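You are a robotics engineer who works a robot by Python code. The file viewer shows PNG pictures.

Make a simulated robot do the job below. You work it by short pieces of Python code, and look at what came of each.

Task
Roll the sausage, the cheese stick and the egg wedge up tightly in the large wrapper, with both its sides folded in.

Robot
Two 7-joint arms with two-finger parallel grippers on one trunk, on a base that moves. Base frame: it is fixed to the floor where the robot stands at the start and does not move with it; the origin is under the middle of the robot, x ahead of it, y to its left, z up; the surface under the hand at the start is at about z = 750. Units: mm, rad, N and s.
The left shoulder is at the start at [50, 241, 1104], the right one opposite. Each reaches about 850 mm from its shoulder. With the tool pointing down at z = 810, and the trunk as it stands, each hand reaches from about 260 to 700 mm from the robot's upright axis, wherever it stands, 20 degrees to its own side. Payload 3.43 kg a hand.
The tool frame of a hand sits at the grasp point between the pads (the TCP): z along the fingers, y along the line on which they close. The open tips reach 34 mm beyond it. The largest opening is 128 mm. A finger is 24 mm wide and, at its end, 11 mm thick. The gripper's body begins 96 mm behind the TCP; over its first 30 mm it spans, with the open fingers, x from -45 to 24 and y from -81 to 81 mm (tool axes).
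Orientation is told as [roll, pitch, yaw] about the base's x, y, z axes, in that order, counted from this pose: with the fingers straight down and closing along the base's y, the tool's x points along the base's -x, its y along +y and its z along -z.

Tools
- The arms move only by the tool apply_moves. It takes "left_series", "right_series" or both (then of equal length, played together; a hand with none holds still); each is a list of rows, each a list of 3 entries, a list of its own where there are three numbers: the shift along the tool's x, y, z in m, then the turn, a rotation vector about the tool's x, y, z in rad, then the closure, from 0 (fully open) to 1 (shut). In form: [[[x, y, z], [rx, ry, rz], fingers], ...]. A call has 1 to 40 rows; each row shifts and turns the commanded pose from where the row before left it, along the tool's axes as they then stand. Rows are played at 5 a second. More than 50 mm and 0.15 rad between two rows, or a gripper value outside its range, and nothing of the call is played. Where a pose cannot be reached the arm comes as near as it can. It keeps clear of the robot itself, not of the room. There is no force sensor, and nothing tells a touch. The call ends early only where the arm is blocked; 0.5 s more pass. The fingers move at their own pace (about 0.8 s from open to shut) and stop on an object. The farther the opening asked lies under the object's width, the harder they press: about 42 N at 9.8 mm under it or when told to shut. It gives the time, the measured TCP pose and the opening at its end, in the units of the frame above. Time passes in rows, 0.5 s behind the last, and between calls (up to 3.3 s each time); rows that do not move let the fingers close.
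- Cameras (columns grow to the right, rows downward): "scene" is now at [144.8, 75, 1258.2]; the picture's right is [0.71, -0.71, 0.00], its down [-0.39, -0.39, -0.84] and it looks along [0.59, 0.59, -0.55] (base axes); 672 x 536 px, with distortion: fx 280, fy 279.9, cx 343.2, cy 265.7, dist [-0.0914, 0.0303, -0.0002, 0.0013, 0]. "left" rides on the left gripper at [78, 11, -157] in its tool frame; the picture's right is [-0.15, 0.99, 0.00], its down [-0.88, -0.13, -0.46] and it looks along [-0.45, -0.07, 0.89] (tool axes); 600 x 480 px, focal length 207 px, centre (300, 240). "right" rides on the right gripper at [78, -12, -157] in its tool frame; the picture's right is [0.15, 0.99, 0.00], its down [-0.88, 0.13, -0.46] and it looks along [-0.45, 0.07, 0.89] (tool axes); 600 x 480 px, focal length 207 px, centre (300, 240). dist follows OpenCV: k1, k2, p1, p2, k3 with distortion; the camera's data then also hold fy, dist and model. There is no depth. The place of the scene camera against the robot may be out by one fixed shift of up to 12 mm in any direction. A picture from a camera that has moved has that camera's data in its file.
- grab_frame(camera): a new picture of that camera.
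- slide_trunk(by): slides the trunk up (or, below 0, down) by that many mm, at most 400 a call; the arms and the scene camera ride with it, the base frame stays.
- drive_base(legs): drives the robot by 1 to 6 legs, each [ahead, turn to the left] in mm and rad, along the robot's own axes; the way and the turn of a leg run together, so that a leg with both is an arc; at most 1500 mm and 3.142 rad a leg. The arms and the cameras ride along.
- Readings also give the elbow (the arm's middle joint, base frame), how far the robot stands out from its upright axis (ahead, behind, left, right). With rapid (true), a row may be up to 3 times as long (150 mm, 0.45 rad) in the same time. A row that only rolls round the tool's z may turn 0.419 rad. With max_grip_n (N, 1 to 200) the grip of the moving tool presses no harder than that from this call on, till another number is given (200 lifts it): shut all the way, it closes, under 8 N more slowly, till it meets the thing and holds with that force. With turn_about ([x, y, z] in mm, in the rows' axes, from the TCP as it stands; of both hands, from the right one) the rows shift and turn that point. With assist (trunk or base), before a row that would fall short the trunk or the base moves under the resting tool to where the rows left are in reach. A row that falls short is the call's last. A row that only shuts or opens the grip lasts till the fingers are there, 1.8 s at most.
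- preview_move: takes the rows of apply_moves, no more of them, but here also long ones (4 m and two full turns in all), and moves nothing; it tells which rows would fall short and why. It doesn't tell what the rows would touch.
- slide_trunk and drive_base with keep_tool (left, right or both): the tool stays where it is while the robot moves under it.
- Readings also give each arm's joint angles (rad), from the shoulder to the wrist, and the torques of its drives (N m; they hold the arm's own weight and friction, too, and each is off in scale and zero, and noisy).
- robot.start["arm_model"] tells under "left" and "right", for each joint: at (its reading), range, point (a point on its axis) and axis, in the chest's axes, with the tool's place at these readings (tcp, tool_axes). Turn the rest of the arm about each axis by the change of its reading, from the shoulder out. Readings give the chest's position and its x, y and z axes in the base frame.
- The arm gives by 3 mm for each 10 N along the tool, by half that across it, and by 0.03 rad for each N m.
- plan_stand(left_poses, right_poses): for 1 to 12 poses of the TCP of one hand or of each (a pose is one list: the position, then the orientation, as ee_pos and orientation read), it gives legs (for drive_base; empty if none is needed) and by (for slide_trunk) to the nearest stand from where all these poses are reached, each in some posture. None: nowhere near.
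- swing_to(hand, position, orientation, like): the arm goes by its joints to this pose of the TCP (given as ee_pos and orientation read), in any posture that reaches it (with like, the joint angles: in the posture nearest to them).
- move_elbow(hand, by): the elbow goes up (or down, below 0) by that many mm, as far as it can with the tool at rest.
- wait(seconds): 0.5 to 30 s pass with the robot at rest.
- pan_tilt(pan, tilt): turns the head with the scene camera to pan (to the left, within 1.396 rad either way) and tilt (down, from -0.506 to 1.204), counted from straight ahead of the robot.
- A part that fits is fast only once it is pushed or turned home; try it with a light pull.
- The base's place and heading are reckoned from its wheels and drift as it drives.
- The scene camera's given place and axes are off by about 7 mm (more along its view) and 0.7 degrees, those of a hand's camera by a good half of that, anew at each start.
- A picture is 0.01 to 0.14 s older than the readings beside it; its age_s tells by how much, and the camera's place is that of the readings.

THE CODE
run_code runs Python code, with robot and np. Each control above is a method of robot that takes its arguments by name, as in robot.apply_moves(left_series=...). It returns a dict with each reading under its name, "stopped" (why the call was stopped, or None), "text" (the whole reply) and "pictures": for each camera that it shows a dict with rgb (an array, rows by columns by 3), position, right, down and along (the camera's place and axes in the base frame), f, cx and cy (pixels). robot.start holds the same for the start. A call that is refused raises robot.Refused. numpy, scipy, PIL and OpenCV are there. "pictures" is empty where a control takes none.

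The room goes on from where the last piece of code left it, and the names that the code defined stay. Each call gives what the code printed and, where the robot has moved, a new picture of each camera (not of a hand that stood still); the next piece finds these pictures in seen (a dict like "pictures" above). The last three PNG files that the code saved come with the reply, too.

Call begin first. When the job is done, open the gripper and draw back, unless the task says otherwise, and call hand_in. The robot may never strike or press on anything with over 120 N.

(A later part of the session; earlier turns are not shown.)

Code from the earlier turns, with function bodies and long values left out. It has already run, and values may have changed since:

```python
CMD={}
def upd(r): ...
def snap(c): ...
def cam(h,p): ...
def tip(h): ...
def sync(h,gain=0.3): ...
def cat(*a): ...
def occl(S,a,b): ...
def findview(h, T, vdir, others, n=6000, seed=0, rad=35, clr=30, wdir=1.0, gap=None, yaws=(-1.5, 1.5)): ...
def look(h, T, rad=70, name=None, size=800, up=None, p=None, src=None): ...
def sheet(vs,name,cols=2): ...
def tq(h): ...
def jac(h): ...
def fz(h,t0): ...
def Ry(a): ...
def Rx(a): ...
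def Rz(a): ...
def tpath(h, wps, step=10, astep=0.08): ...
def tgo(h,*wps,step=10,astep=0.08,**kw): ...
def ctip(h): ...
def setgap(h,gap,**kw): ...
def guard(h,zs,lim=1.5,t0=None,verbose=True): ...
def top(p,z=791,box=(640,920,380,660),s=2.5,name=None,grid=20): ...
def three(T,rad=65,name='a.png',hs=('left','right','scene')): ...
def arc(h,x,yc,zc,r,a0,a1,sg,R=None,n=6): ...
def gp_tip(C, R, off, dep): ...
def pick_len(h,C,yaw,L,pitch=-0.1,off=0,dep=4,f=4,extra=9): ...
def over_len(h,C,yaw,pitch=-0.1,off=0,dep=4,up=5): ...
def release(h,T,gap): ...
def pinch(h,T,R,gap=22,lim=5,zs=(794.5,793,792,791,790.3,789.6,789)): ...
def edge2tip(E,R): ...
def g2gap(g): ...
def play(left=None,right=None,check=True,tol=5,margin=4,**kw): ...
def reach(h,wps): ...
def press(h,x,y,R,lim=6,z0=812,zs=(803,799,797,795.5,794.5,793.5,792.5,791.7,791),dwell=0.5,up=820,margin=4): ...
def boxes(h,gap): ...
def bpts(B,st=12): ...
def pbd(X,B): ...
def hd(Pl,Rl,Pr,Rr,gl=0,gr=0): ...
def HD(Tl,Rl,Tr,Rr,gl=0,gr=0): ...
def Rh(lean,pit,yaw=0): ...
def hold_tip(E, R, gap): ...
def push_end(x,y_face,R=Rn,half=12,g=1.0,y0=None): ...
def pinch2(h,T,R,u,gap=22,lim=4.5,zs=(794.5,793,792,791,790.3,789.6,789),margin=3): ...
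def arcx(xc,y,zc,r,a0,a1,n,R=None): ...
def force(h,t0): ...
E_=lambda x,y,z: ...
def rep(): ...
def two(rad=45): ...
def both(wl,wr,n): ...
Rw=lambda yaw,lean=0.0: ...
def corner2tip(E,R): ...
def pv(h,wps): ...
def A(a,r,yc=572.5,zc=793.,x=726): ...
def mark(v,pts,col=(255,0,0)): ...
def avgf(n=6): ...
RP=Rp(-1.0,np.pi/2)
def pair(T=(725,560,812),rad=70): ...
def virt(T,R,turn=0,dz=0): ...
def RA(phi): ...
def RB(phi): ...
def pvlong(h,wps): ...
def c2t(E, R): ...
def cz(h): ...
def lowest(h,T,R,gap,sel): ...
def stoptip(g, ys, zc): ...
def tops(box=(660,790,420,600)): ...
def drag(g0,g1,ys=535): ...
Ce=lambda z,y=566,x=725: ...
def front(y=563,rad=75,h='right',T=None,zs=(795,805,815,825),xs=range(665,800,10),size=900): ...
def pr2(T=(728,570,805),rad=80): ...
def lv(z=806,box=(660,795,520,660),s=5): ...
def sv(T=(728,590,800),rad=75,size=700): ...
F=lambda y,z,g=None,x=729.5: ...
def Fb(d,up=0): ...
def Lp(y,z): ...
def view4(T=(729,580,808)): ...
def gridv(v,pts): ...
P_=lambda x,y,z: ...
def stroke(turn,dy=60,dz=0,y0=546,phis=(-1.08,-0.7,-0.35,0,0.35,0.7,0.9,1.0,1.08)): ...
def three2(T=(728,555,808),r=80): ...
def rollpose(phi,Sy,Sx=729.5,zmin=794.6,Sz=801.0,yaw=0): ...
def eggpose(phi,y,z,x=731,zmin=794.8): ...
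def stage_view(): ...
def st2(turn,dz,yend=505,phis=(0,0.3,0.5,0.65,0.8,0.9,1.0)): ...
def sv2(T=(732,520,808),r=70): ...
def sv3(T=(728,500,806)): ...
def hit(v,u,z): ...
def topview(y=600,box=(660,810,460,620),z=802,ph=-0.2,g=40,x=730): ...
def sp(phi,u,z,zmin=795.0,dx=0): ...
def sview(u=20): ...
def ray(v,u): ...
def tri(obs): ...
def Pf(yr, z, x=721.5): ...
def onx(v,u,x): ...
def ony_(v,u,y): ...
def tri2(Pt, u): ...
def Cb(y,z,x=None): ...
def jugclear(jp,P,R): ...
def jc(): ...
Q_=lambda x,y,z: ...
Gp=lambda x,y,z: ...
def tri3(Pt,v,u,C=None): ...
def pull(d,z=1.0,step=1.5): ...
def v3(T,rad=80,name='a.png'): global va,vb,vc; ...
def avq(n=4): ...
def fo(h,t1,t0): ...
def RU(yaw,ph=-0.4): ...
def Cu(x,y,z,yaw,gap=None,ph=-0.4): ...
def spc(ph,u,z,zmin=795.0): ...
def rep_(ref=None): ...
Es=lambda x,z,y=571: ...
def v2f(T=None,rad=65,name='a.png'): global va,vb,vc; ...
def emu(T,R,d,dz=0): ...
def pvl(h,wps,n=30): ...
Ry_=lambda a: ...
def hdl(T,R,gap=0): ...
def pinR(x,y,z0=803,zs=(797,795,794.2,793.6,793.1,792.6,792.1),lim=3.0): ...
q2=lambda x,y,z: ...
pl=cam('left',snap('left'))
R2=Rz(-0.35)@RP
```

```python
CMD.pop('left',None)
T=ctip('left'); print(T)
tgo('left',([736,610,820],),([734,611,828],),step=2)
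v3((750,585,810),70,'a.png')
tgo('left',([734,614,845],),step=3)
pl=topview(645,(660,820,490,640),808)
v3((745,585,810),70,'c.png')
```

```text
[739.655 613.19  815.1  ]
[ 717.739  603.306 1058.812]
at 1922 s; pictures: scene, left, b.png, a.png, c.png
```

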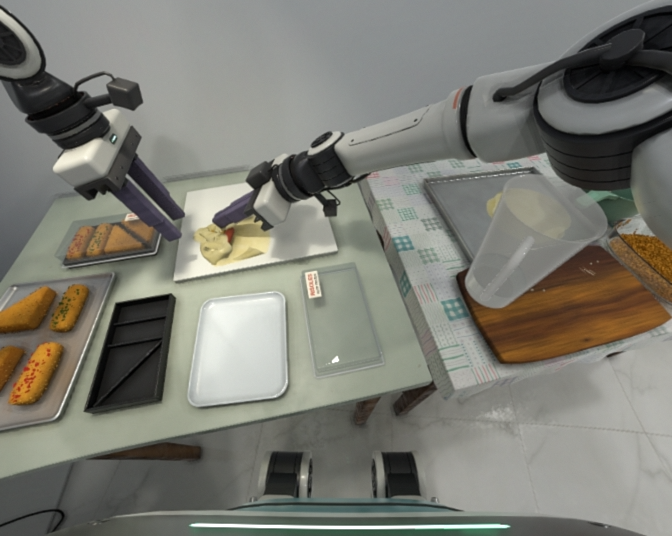

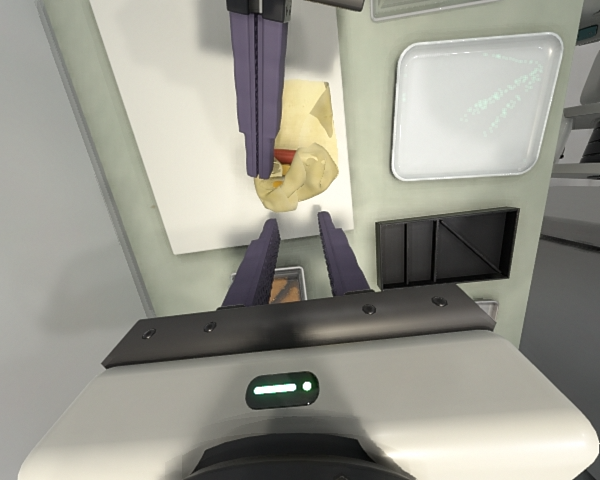

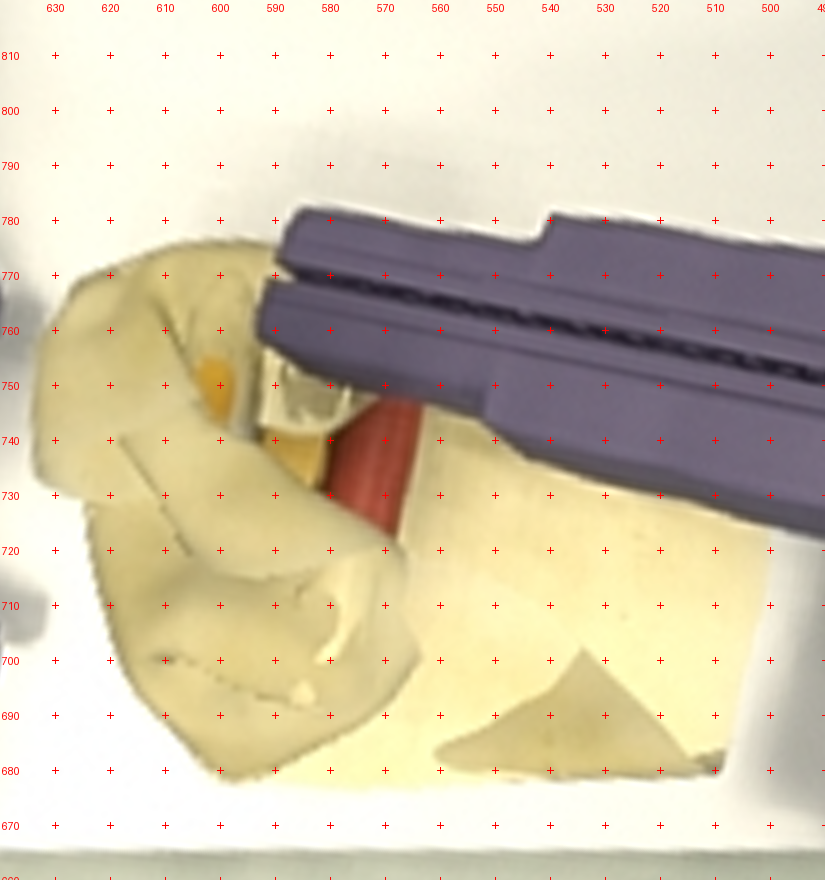

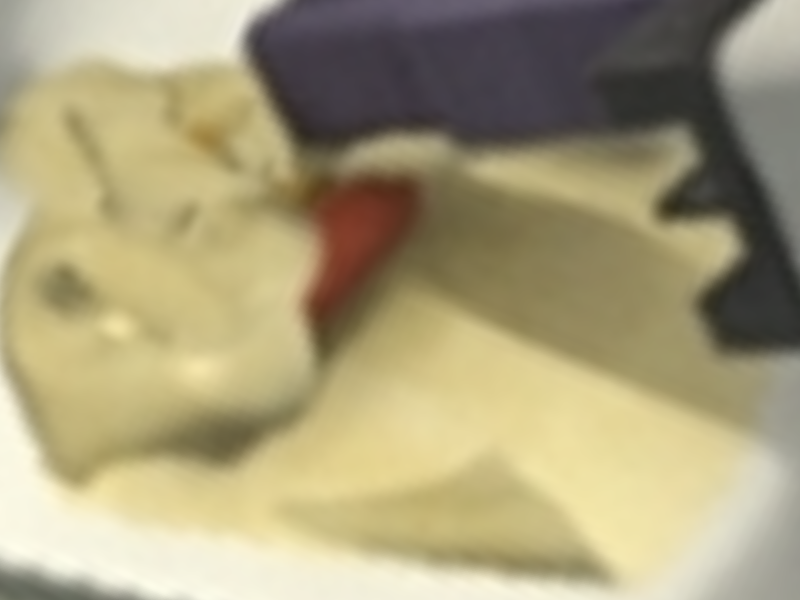

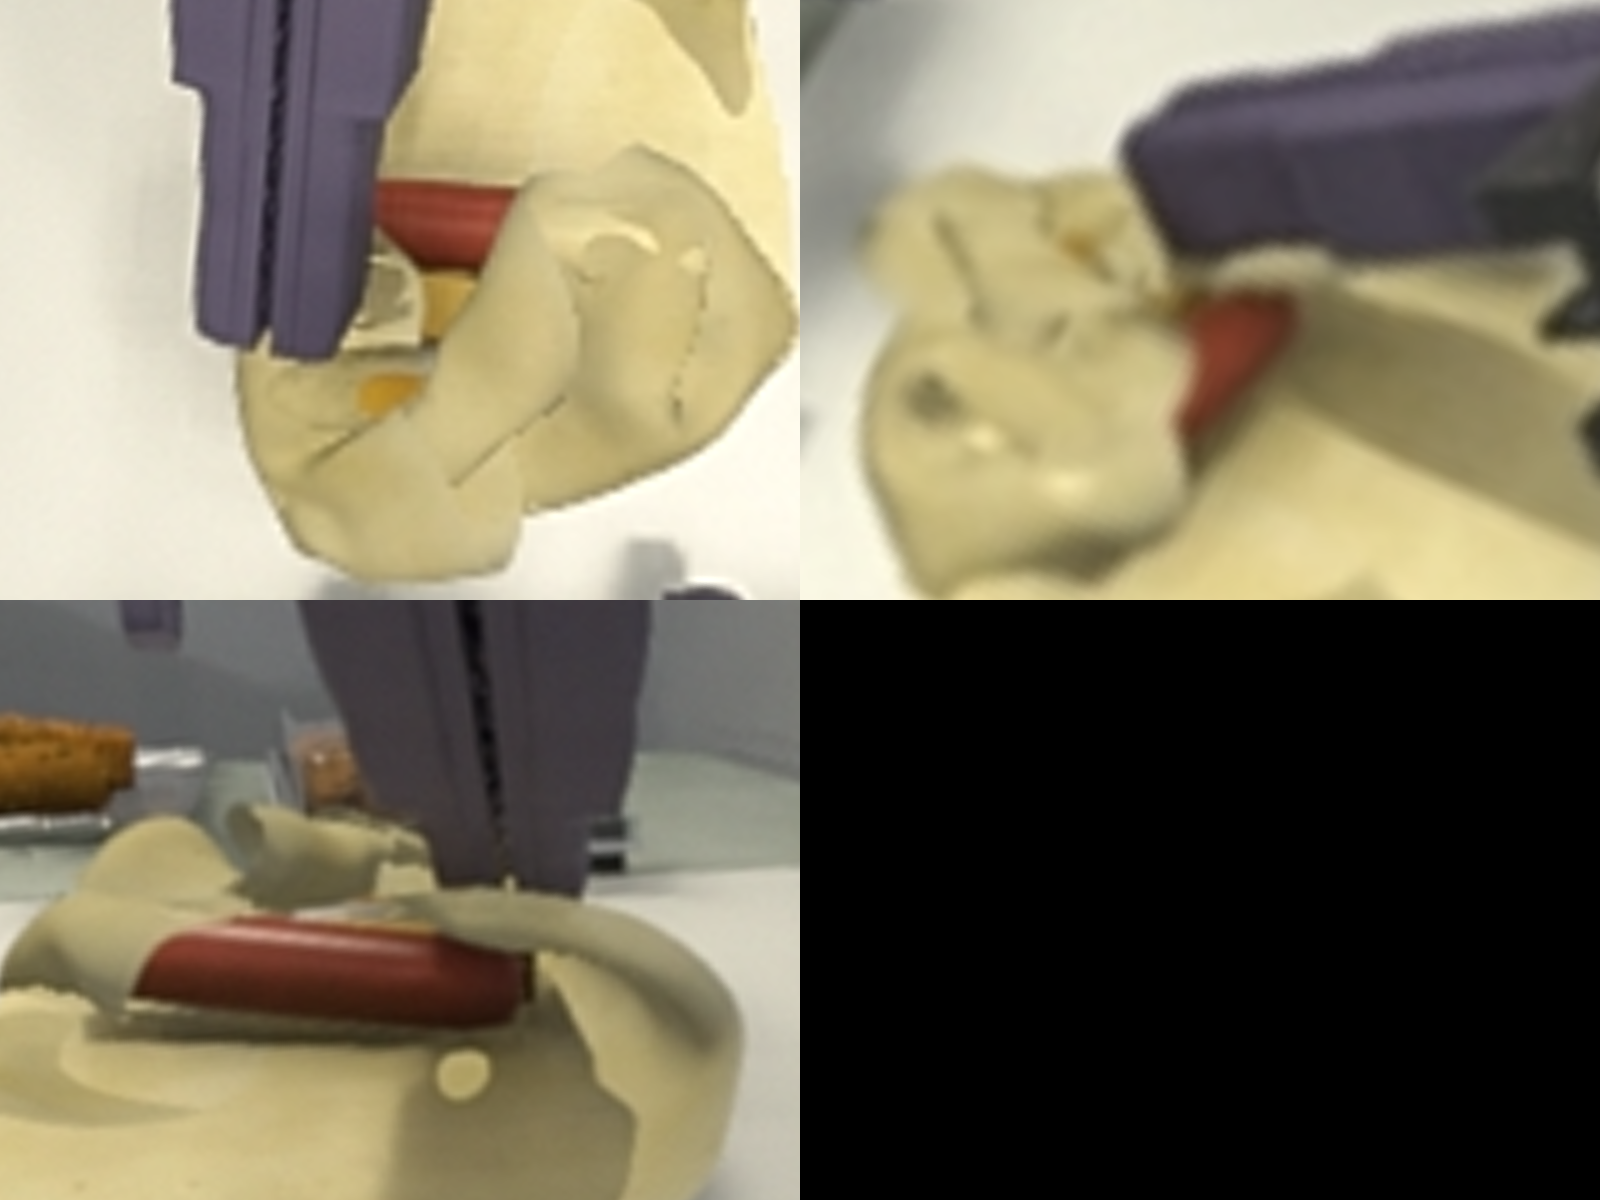

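```python
v3((748,615,812),45,'a.png')
```

```text
at 1922 s; pictures: a.png
```

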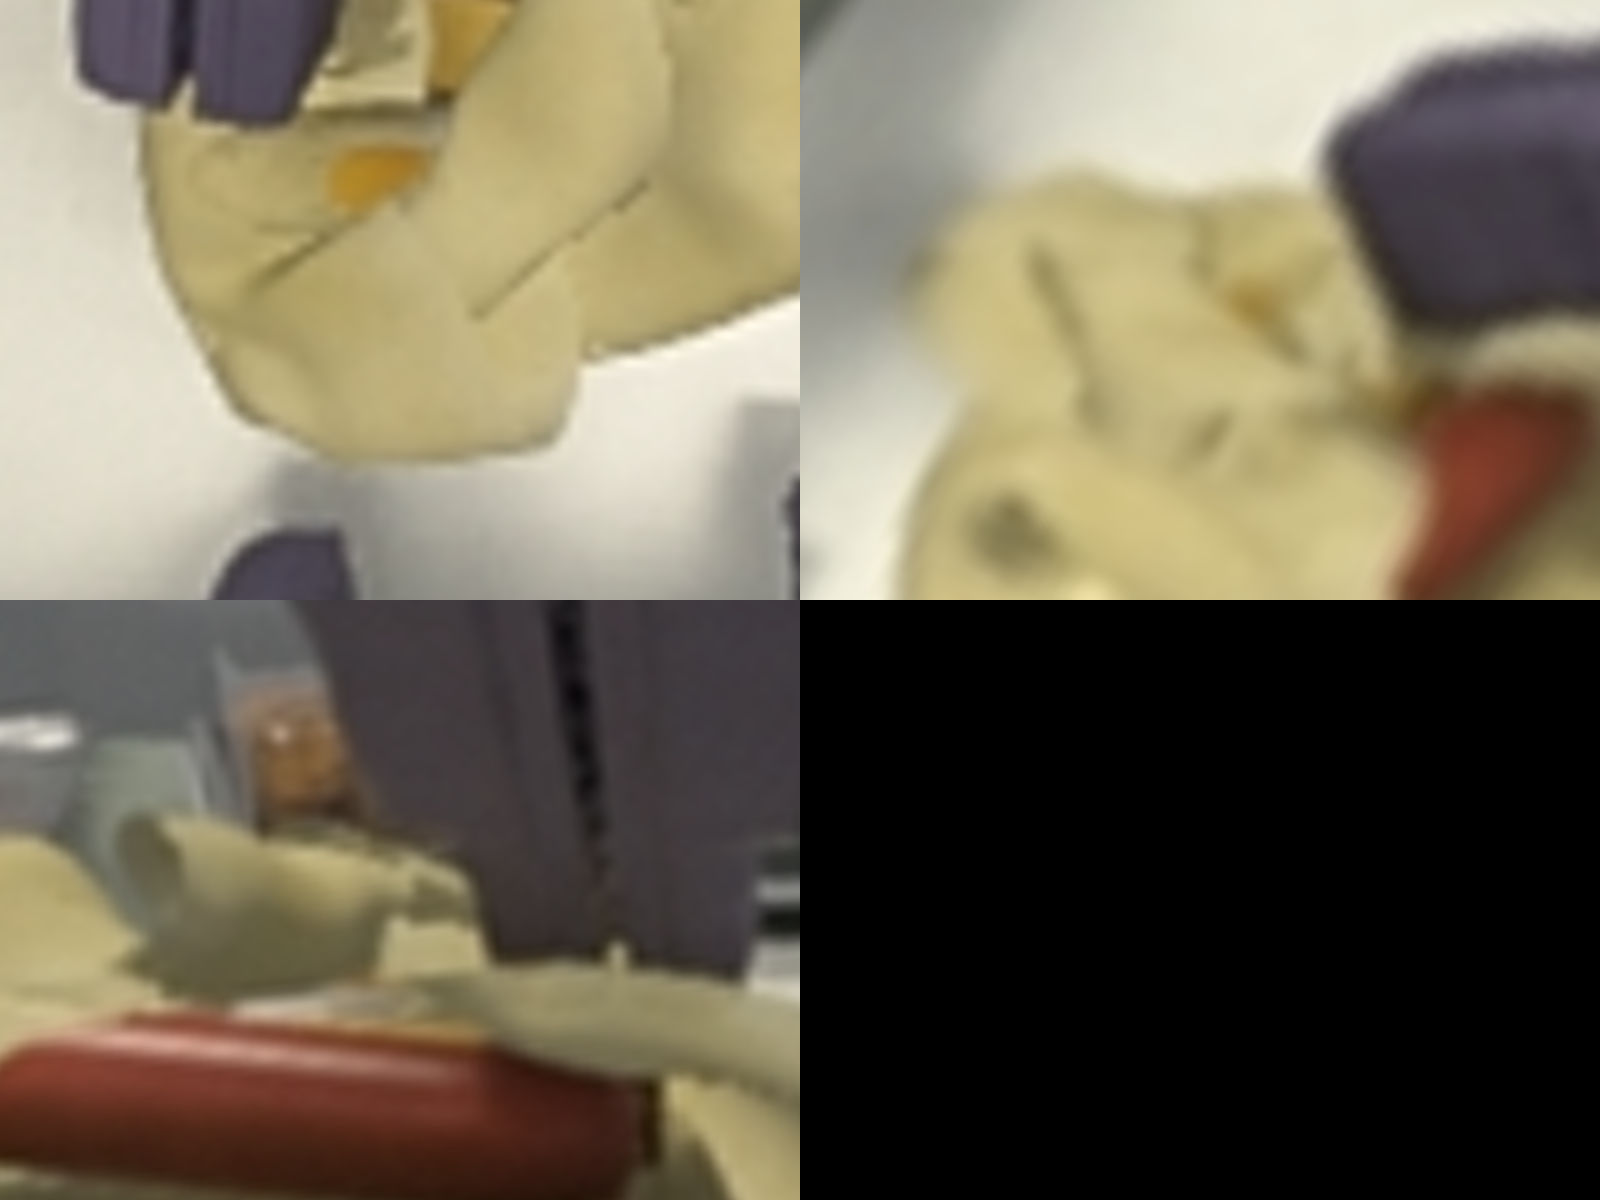

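```python
CMD.pop('left',None)
Rl=Rz(-0.15)@RB(-0.15)
tgo('left',([752,655,835],Rl,1.0),([753,652,802],),step=10,max_grip_n=200)
tgo('left',([751,634,802],),step=3)
v3((748,600,810),60,'a.png')
tgo('left',([750,625,803],),step=3); print(tip('left'))
v3((748,600,810),60,'b.png')
```

```text
[750.385 626.488 803.352]
at 1929 s; pictures: scene, left, a.png, b.png
```

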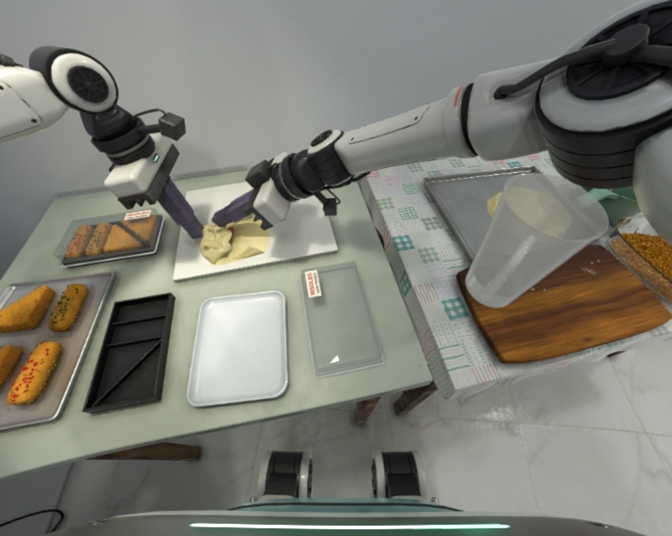

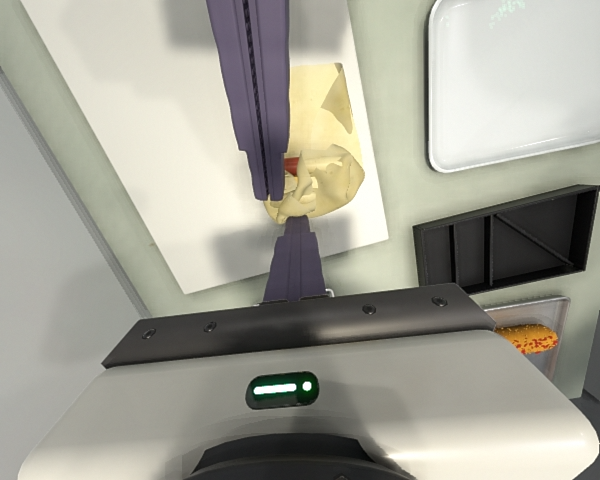

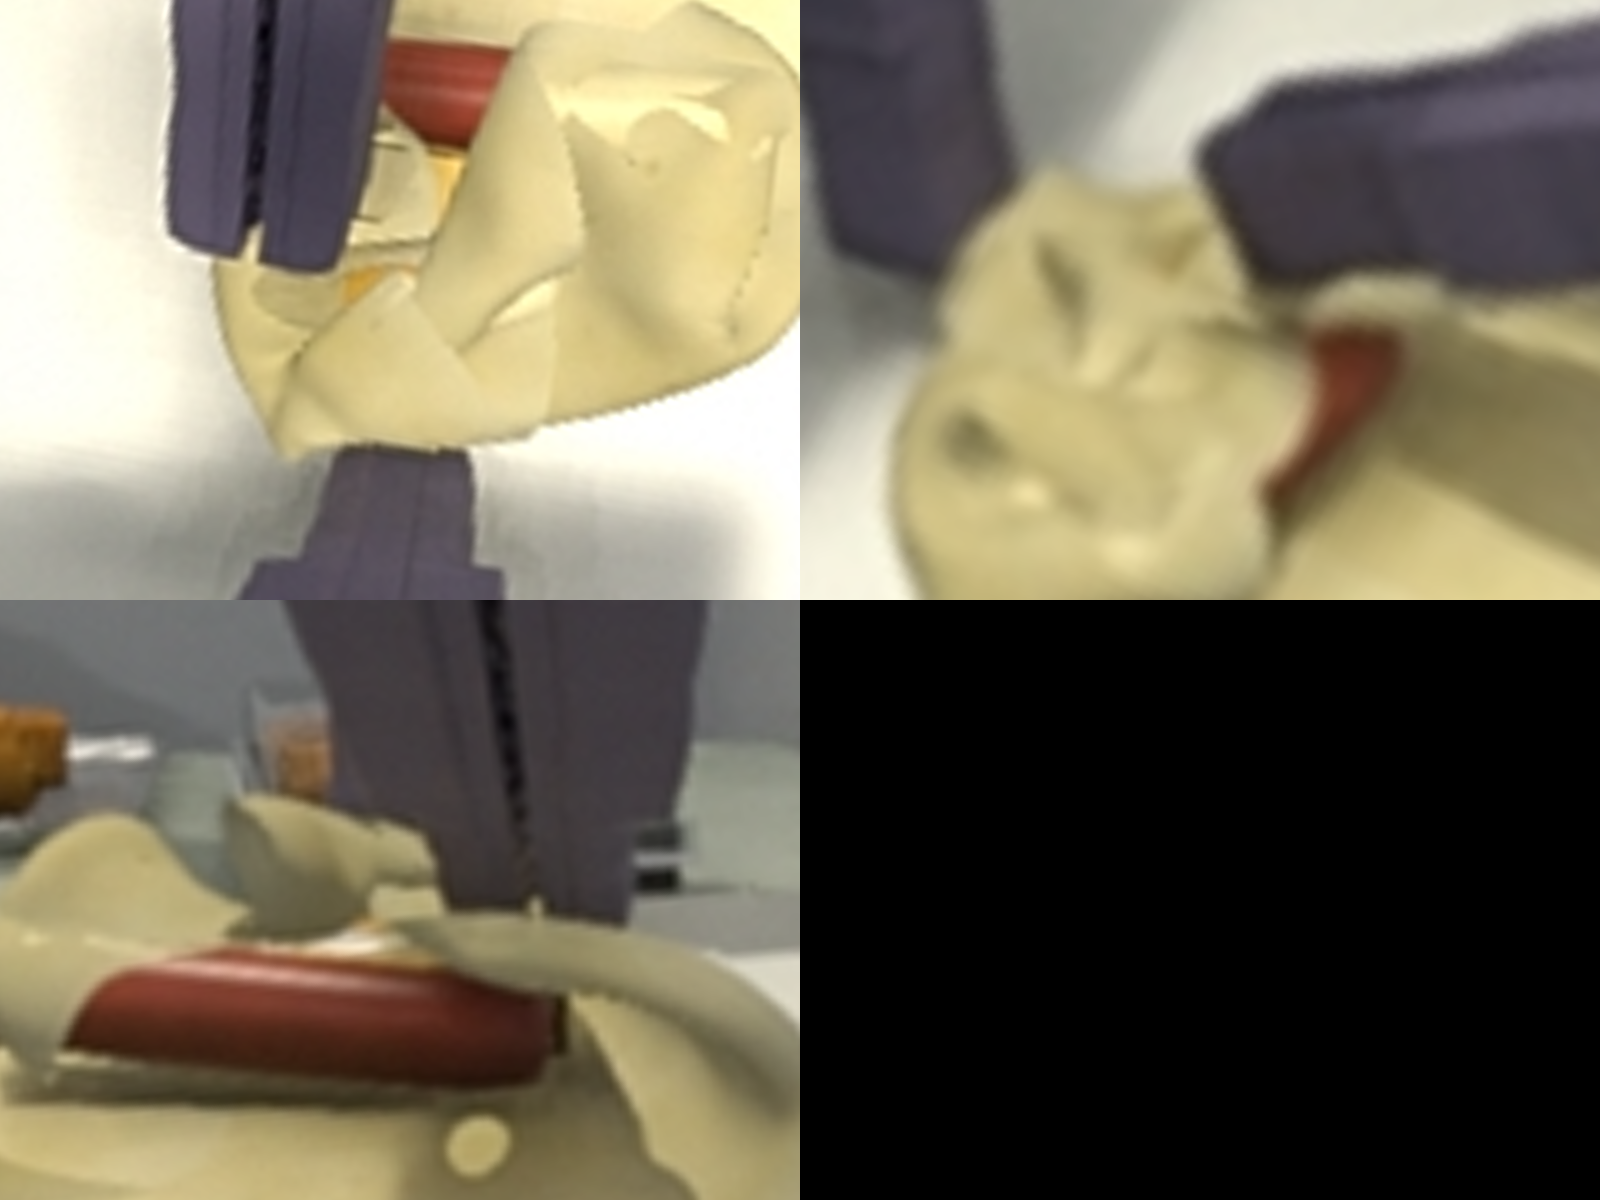

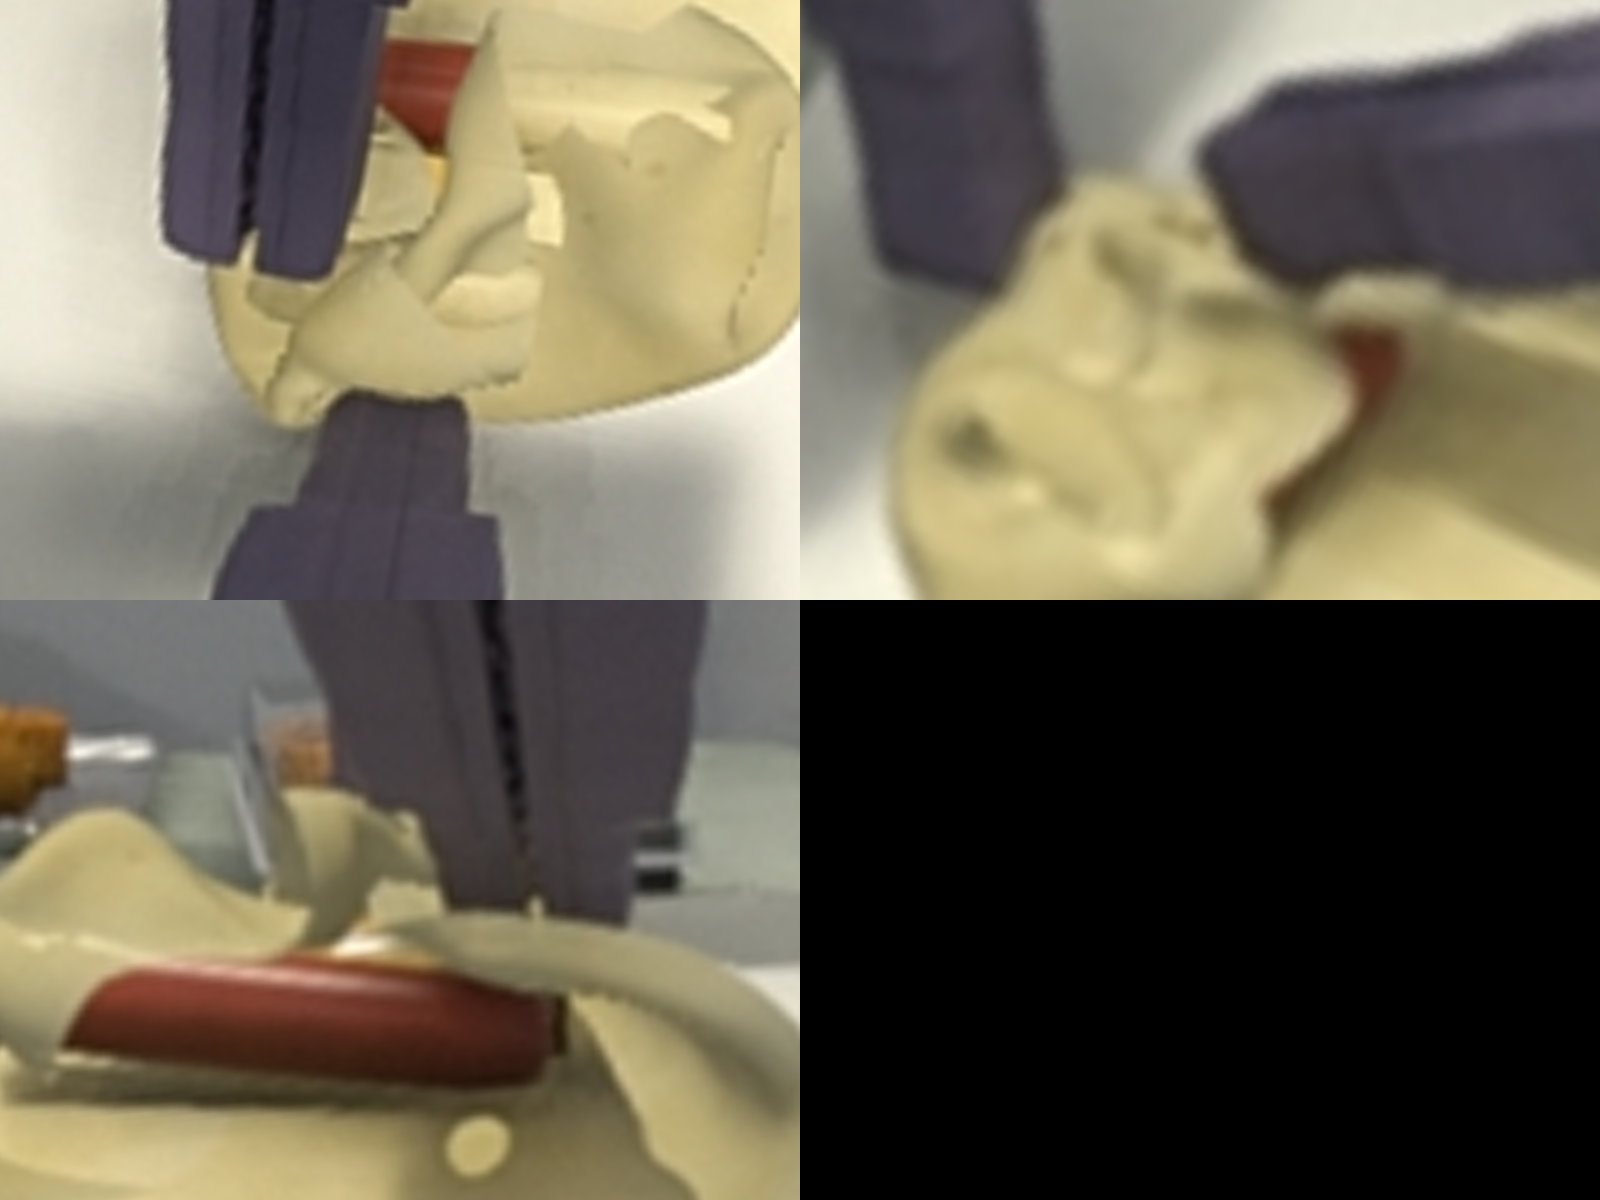

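```python
tgo('left',([746,622,808],),([742,617,812],),([738,606,812.5],),step=2.5); print(tip('left'),hdl(ctip('left'),Rl))
v3((745,590,810),60,'a.png')
```

```text
[739.485 607.788 812.152] 5.7
at 1931 s; pictures: scene, left, a.png
```

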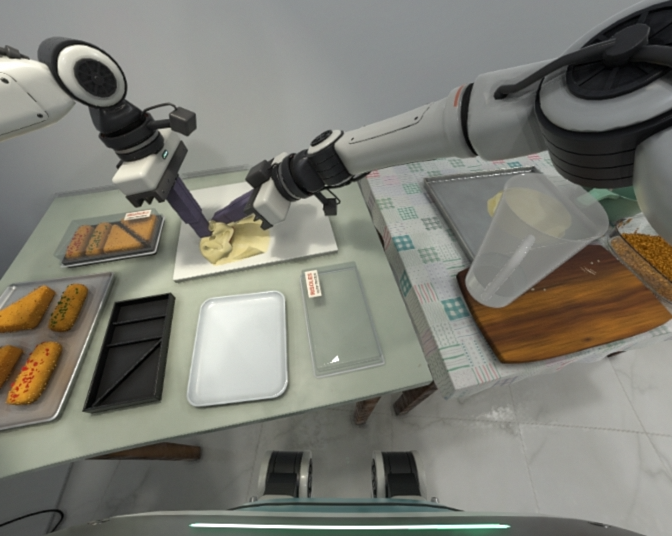

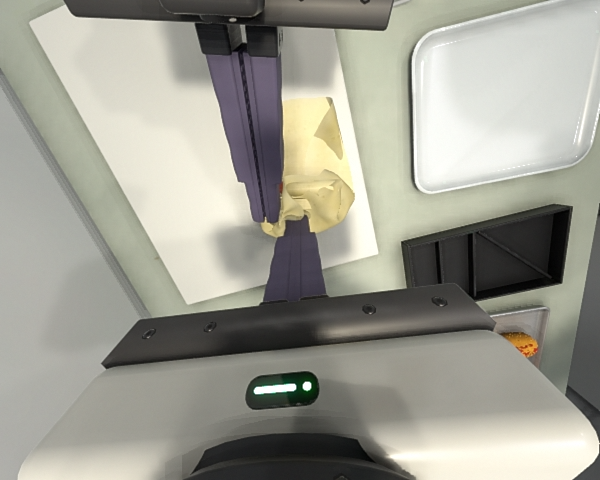

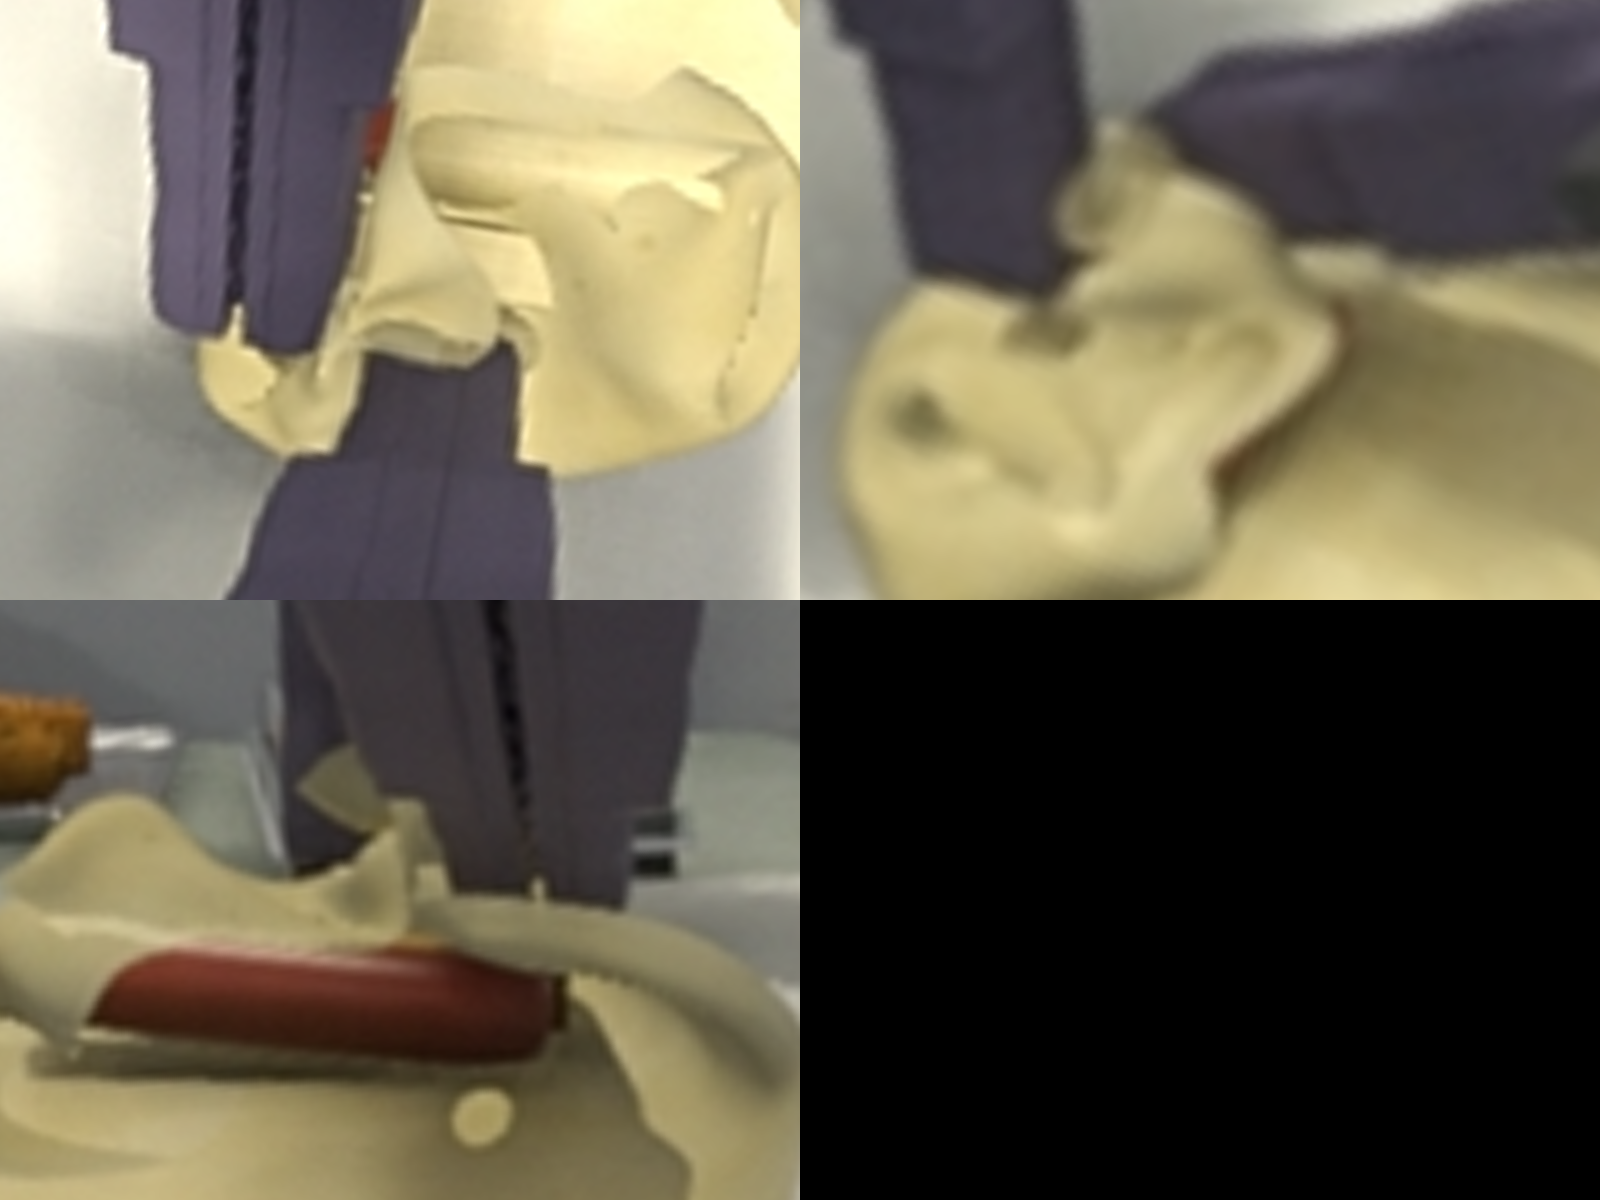

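```python
def both(lw,rw,n=None,step=2.5,**kw):
    a=tpath('left',lw,step,0.05); b=tpath('right',rw,step,0.05); m=max(len(a),len(b))
    pick=lambda L:[L[min(len(L)-1,int(np.ceil((i+1)*len(L)/m))-1)] for i in range(m)]
    return play(left=pick(a),right=pick(b),**kw)
CMD.pop('right',None); print(ctip('right'))
tgo('right',q2(762,578,811),step=2)
both([([744,594,813],)],[q2(763,564,813)],margin=2)
print(tip('left'),tip('right'))
v3((750,580,810),60,'a.png')
```

```text
[764.176 586.26  816.93 ]
[743.686 596.322 813.247] [766.817 570.554 824.502]
at 1934 s; pictures: scene, right, left, a.png
```

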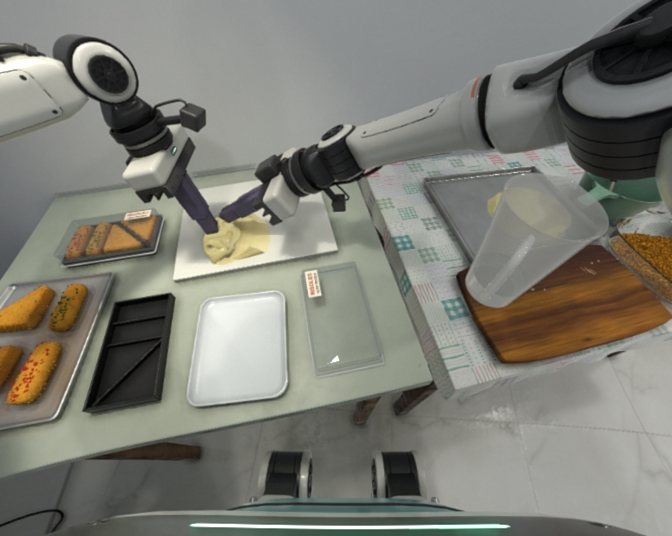

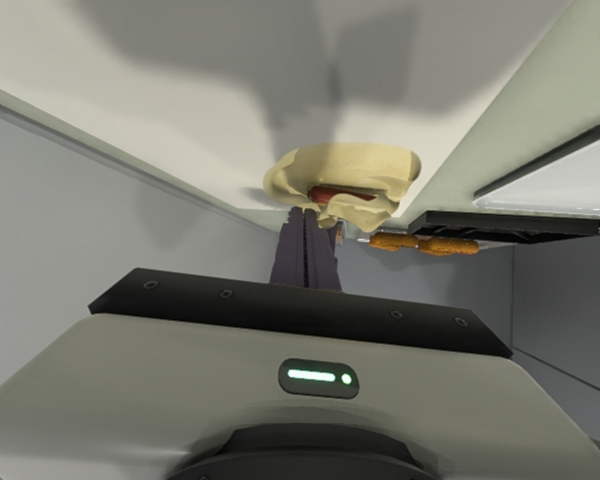

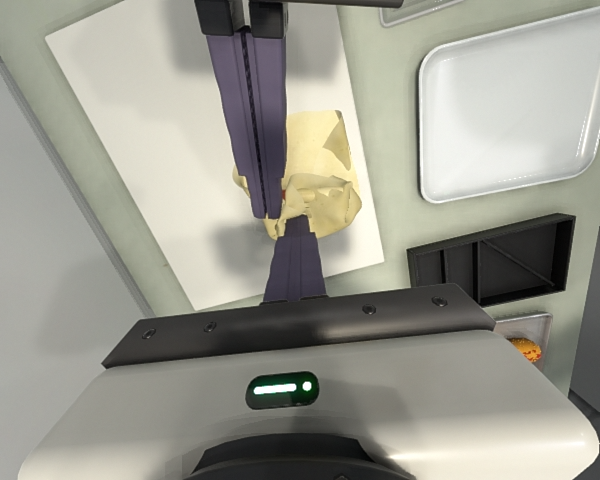

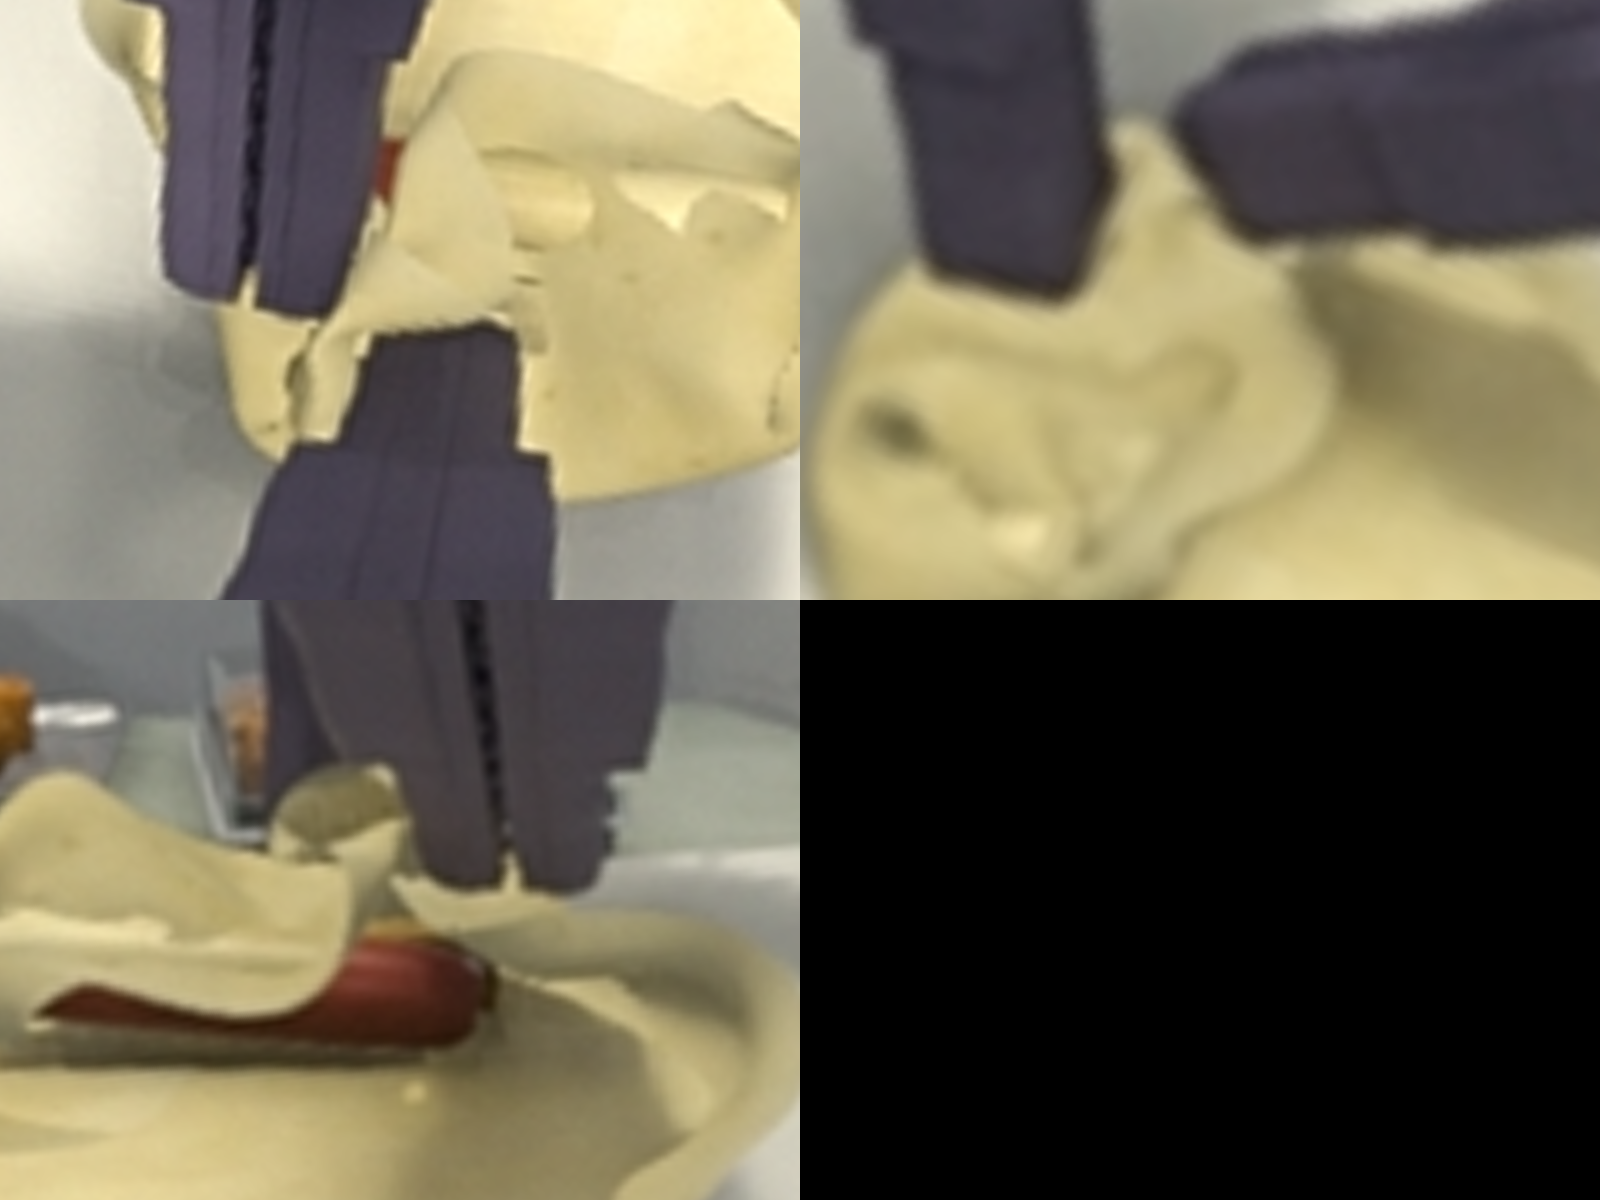

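```python
both([([755,591,814],)],[q2(764,560,811.5)],margin=1.5)
print(tip('left'),tip('right'))
v3((755,580,810),60,'a.png')
```

```text
[756.066 591.158 813.557] [766.617 564.354 821.802]
at 1936 s; pictures: scene, right, left, a.png
```

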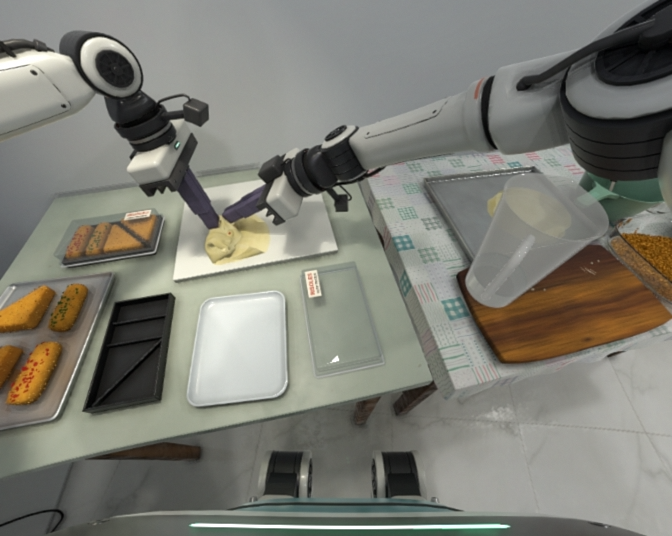

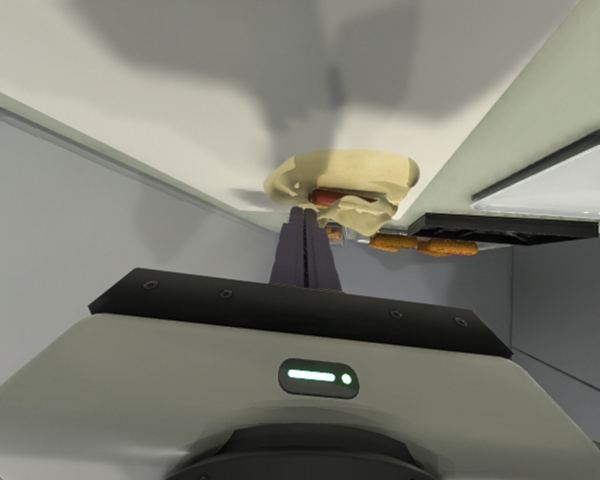

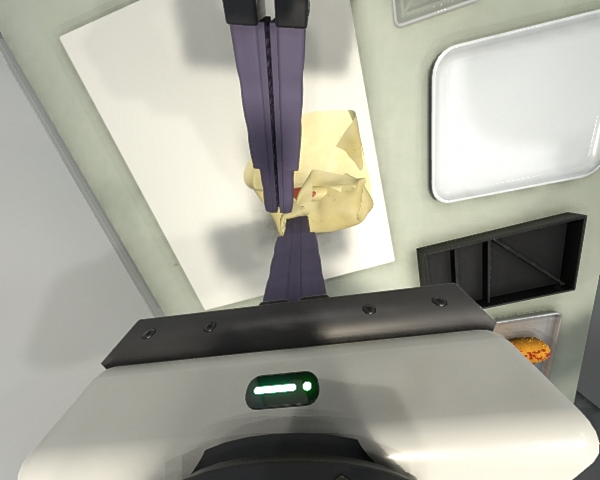

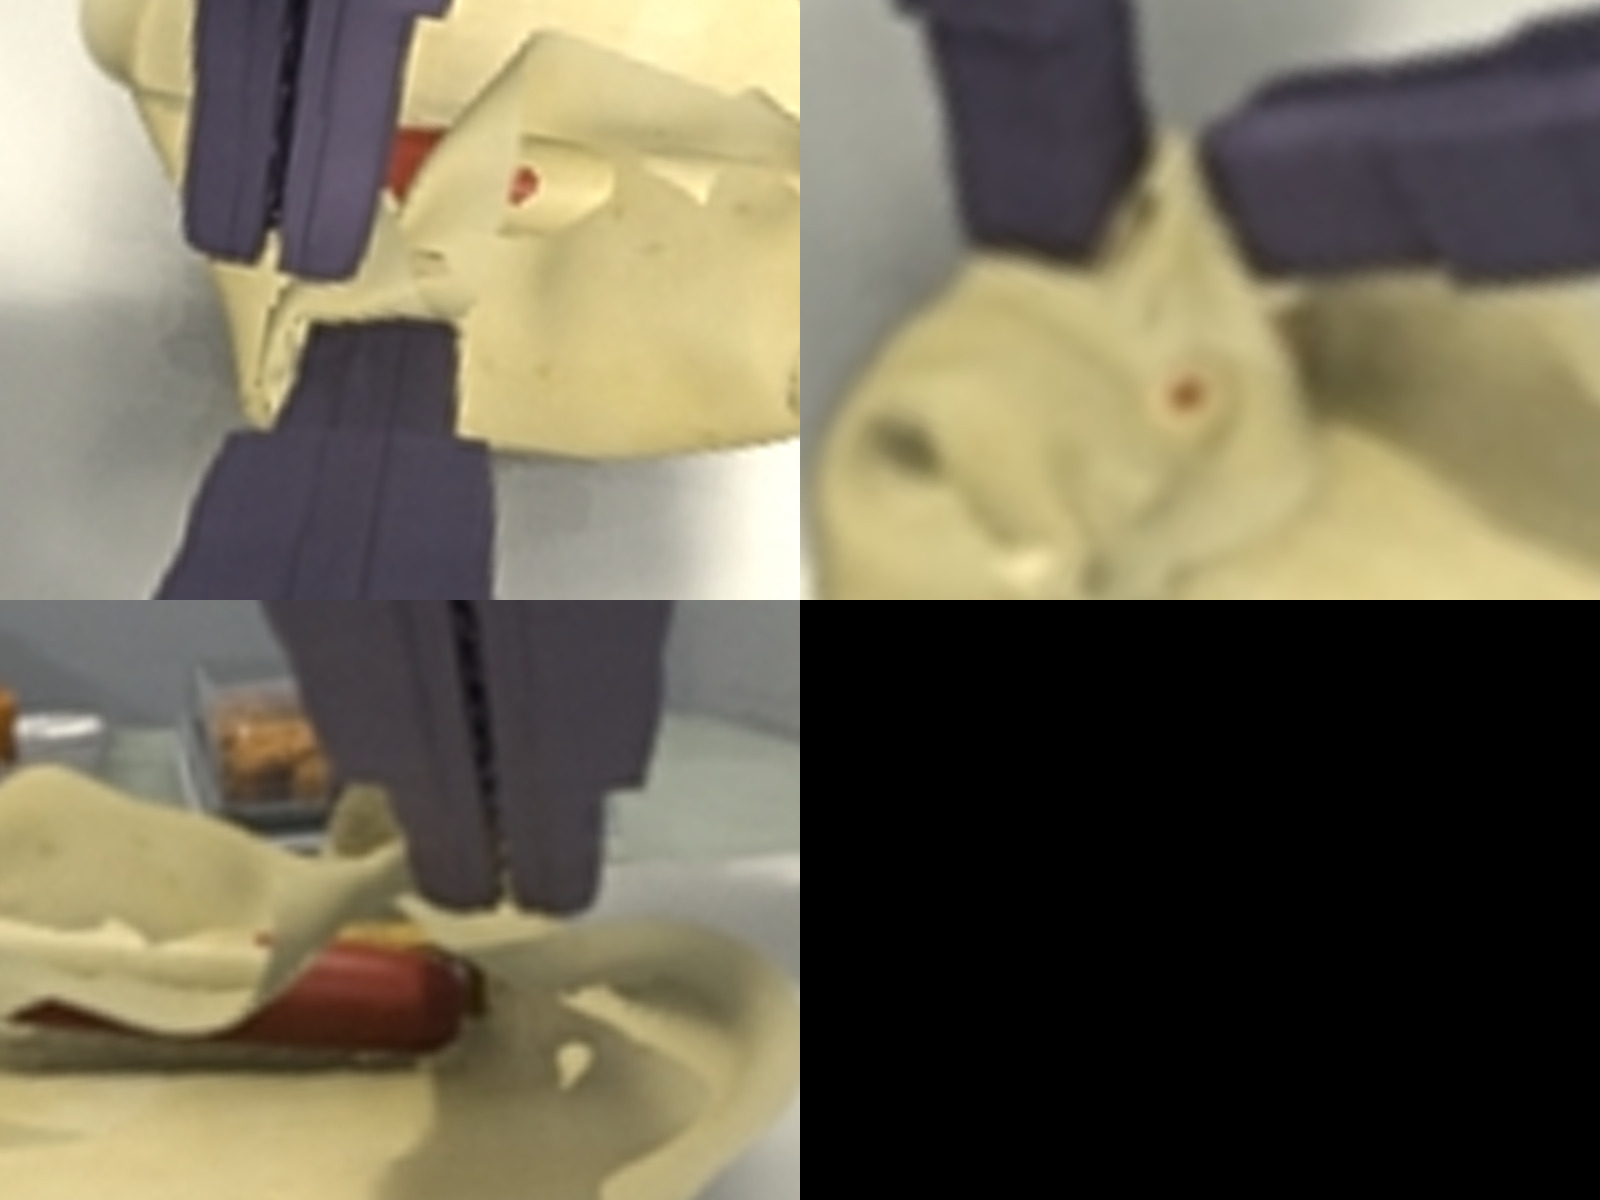

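```python
Rl=Rz(-0.15)@RB(0.0)
both([([755,591,813.5],Rl)],[q2(765,556,811)],margin=1.0)
sync('left'); r=guard('left',(812.5,811.5,810.7,810,809.3,808.6),lim=2.0)
v3((755,580,810),60,'a.png')
```

```text
guard [(812.5, 811.8, 1.0), (811.5, 811.8, 1.0), (810.7, 809.9, 1.0), (810.0, 809.9, 0.6), (809.3, 809.3, 1.1), (808.6, 808.9, 1.7)]
at 1939 s; pictures: scene, right, left, a.png
```

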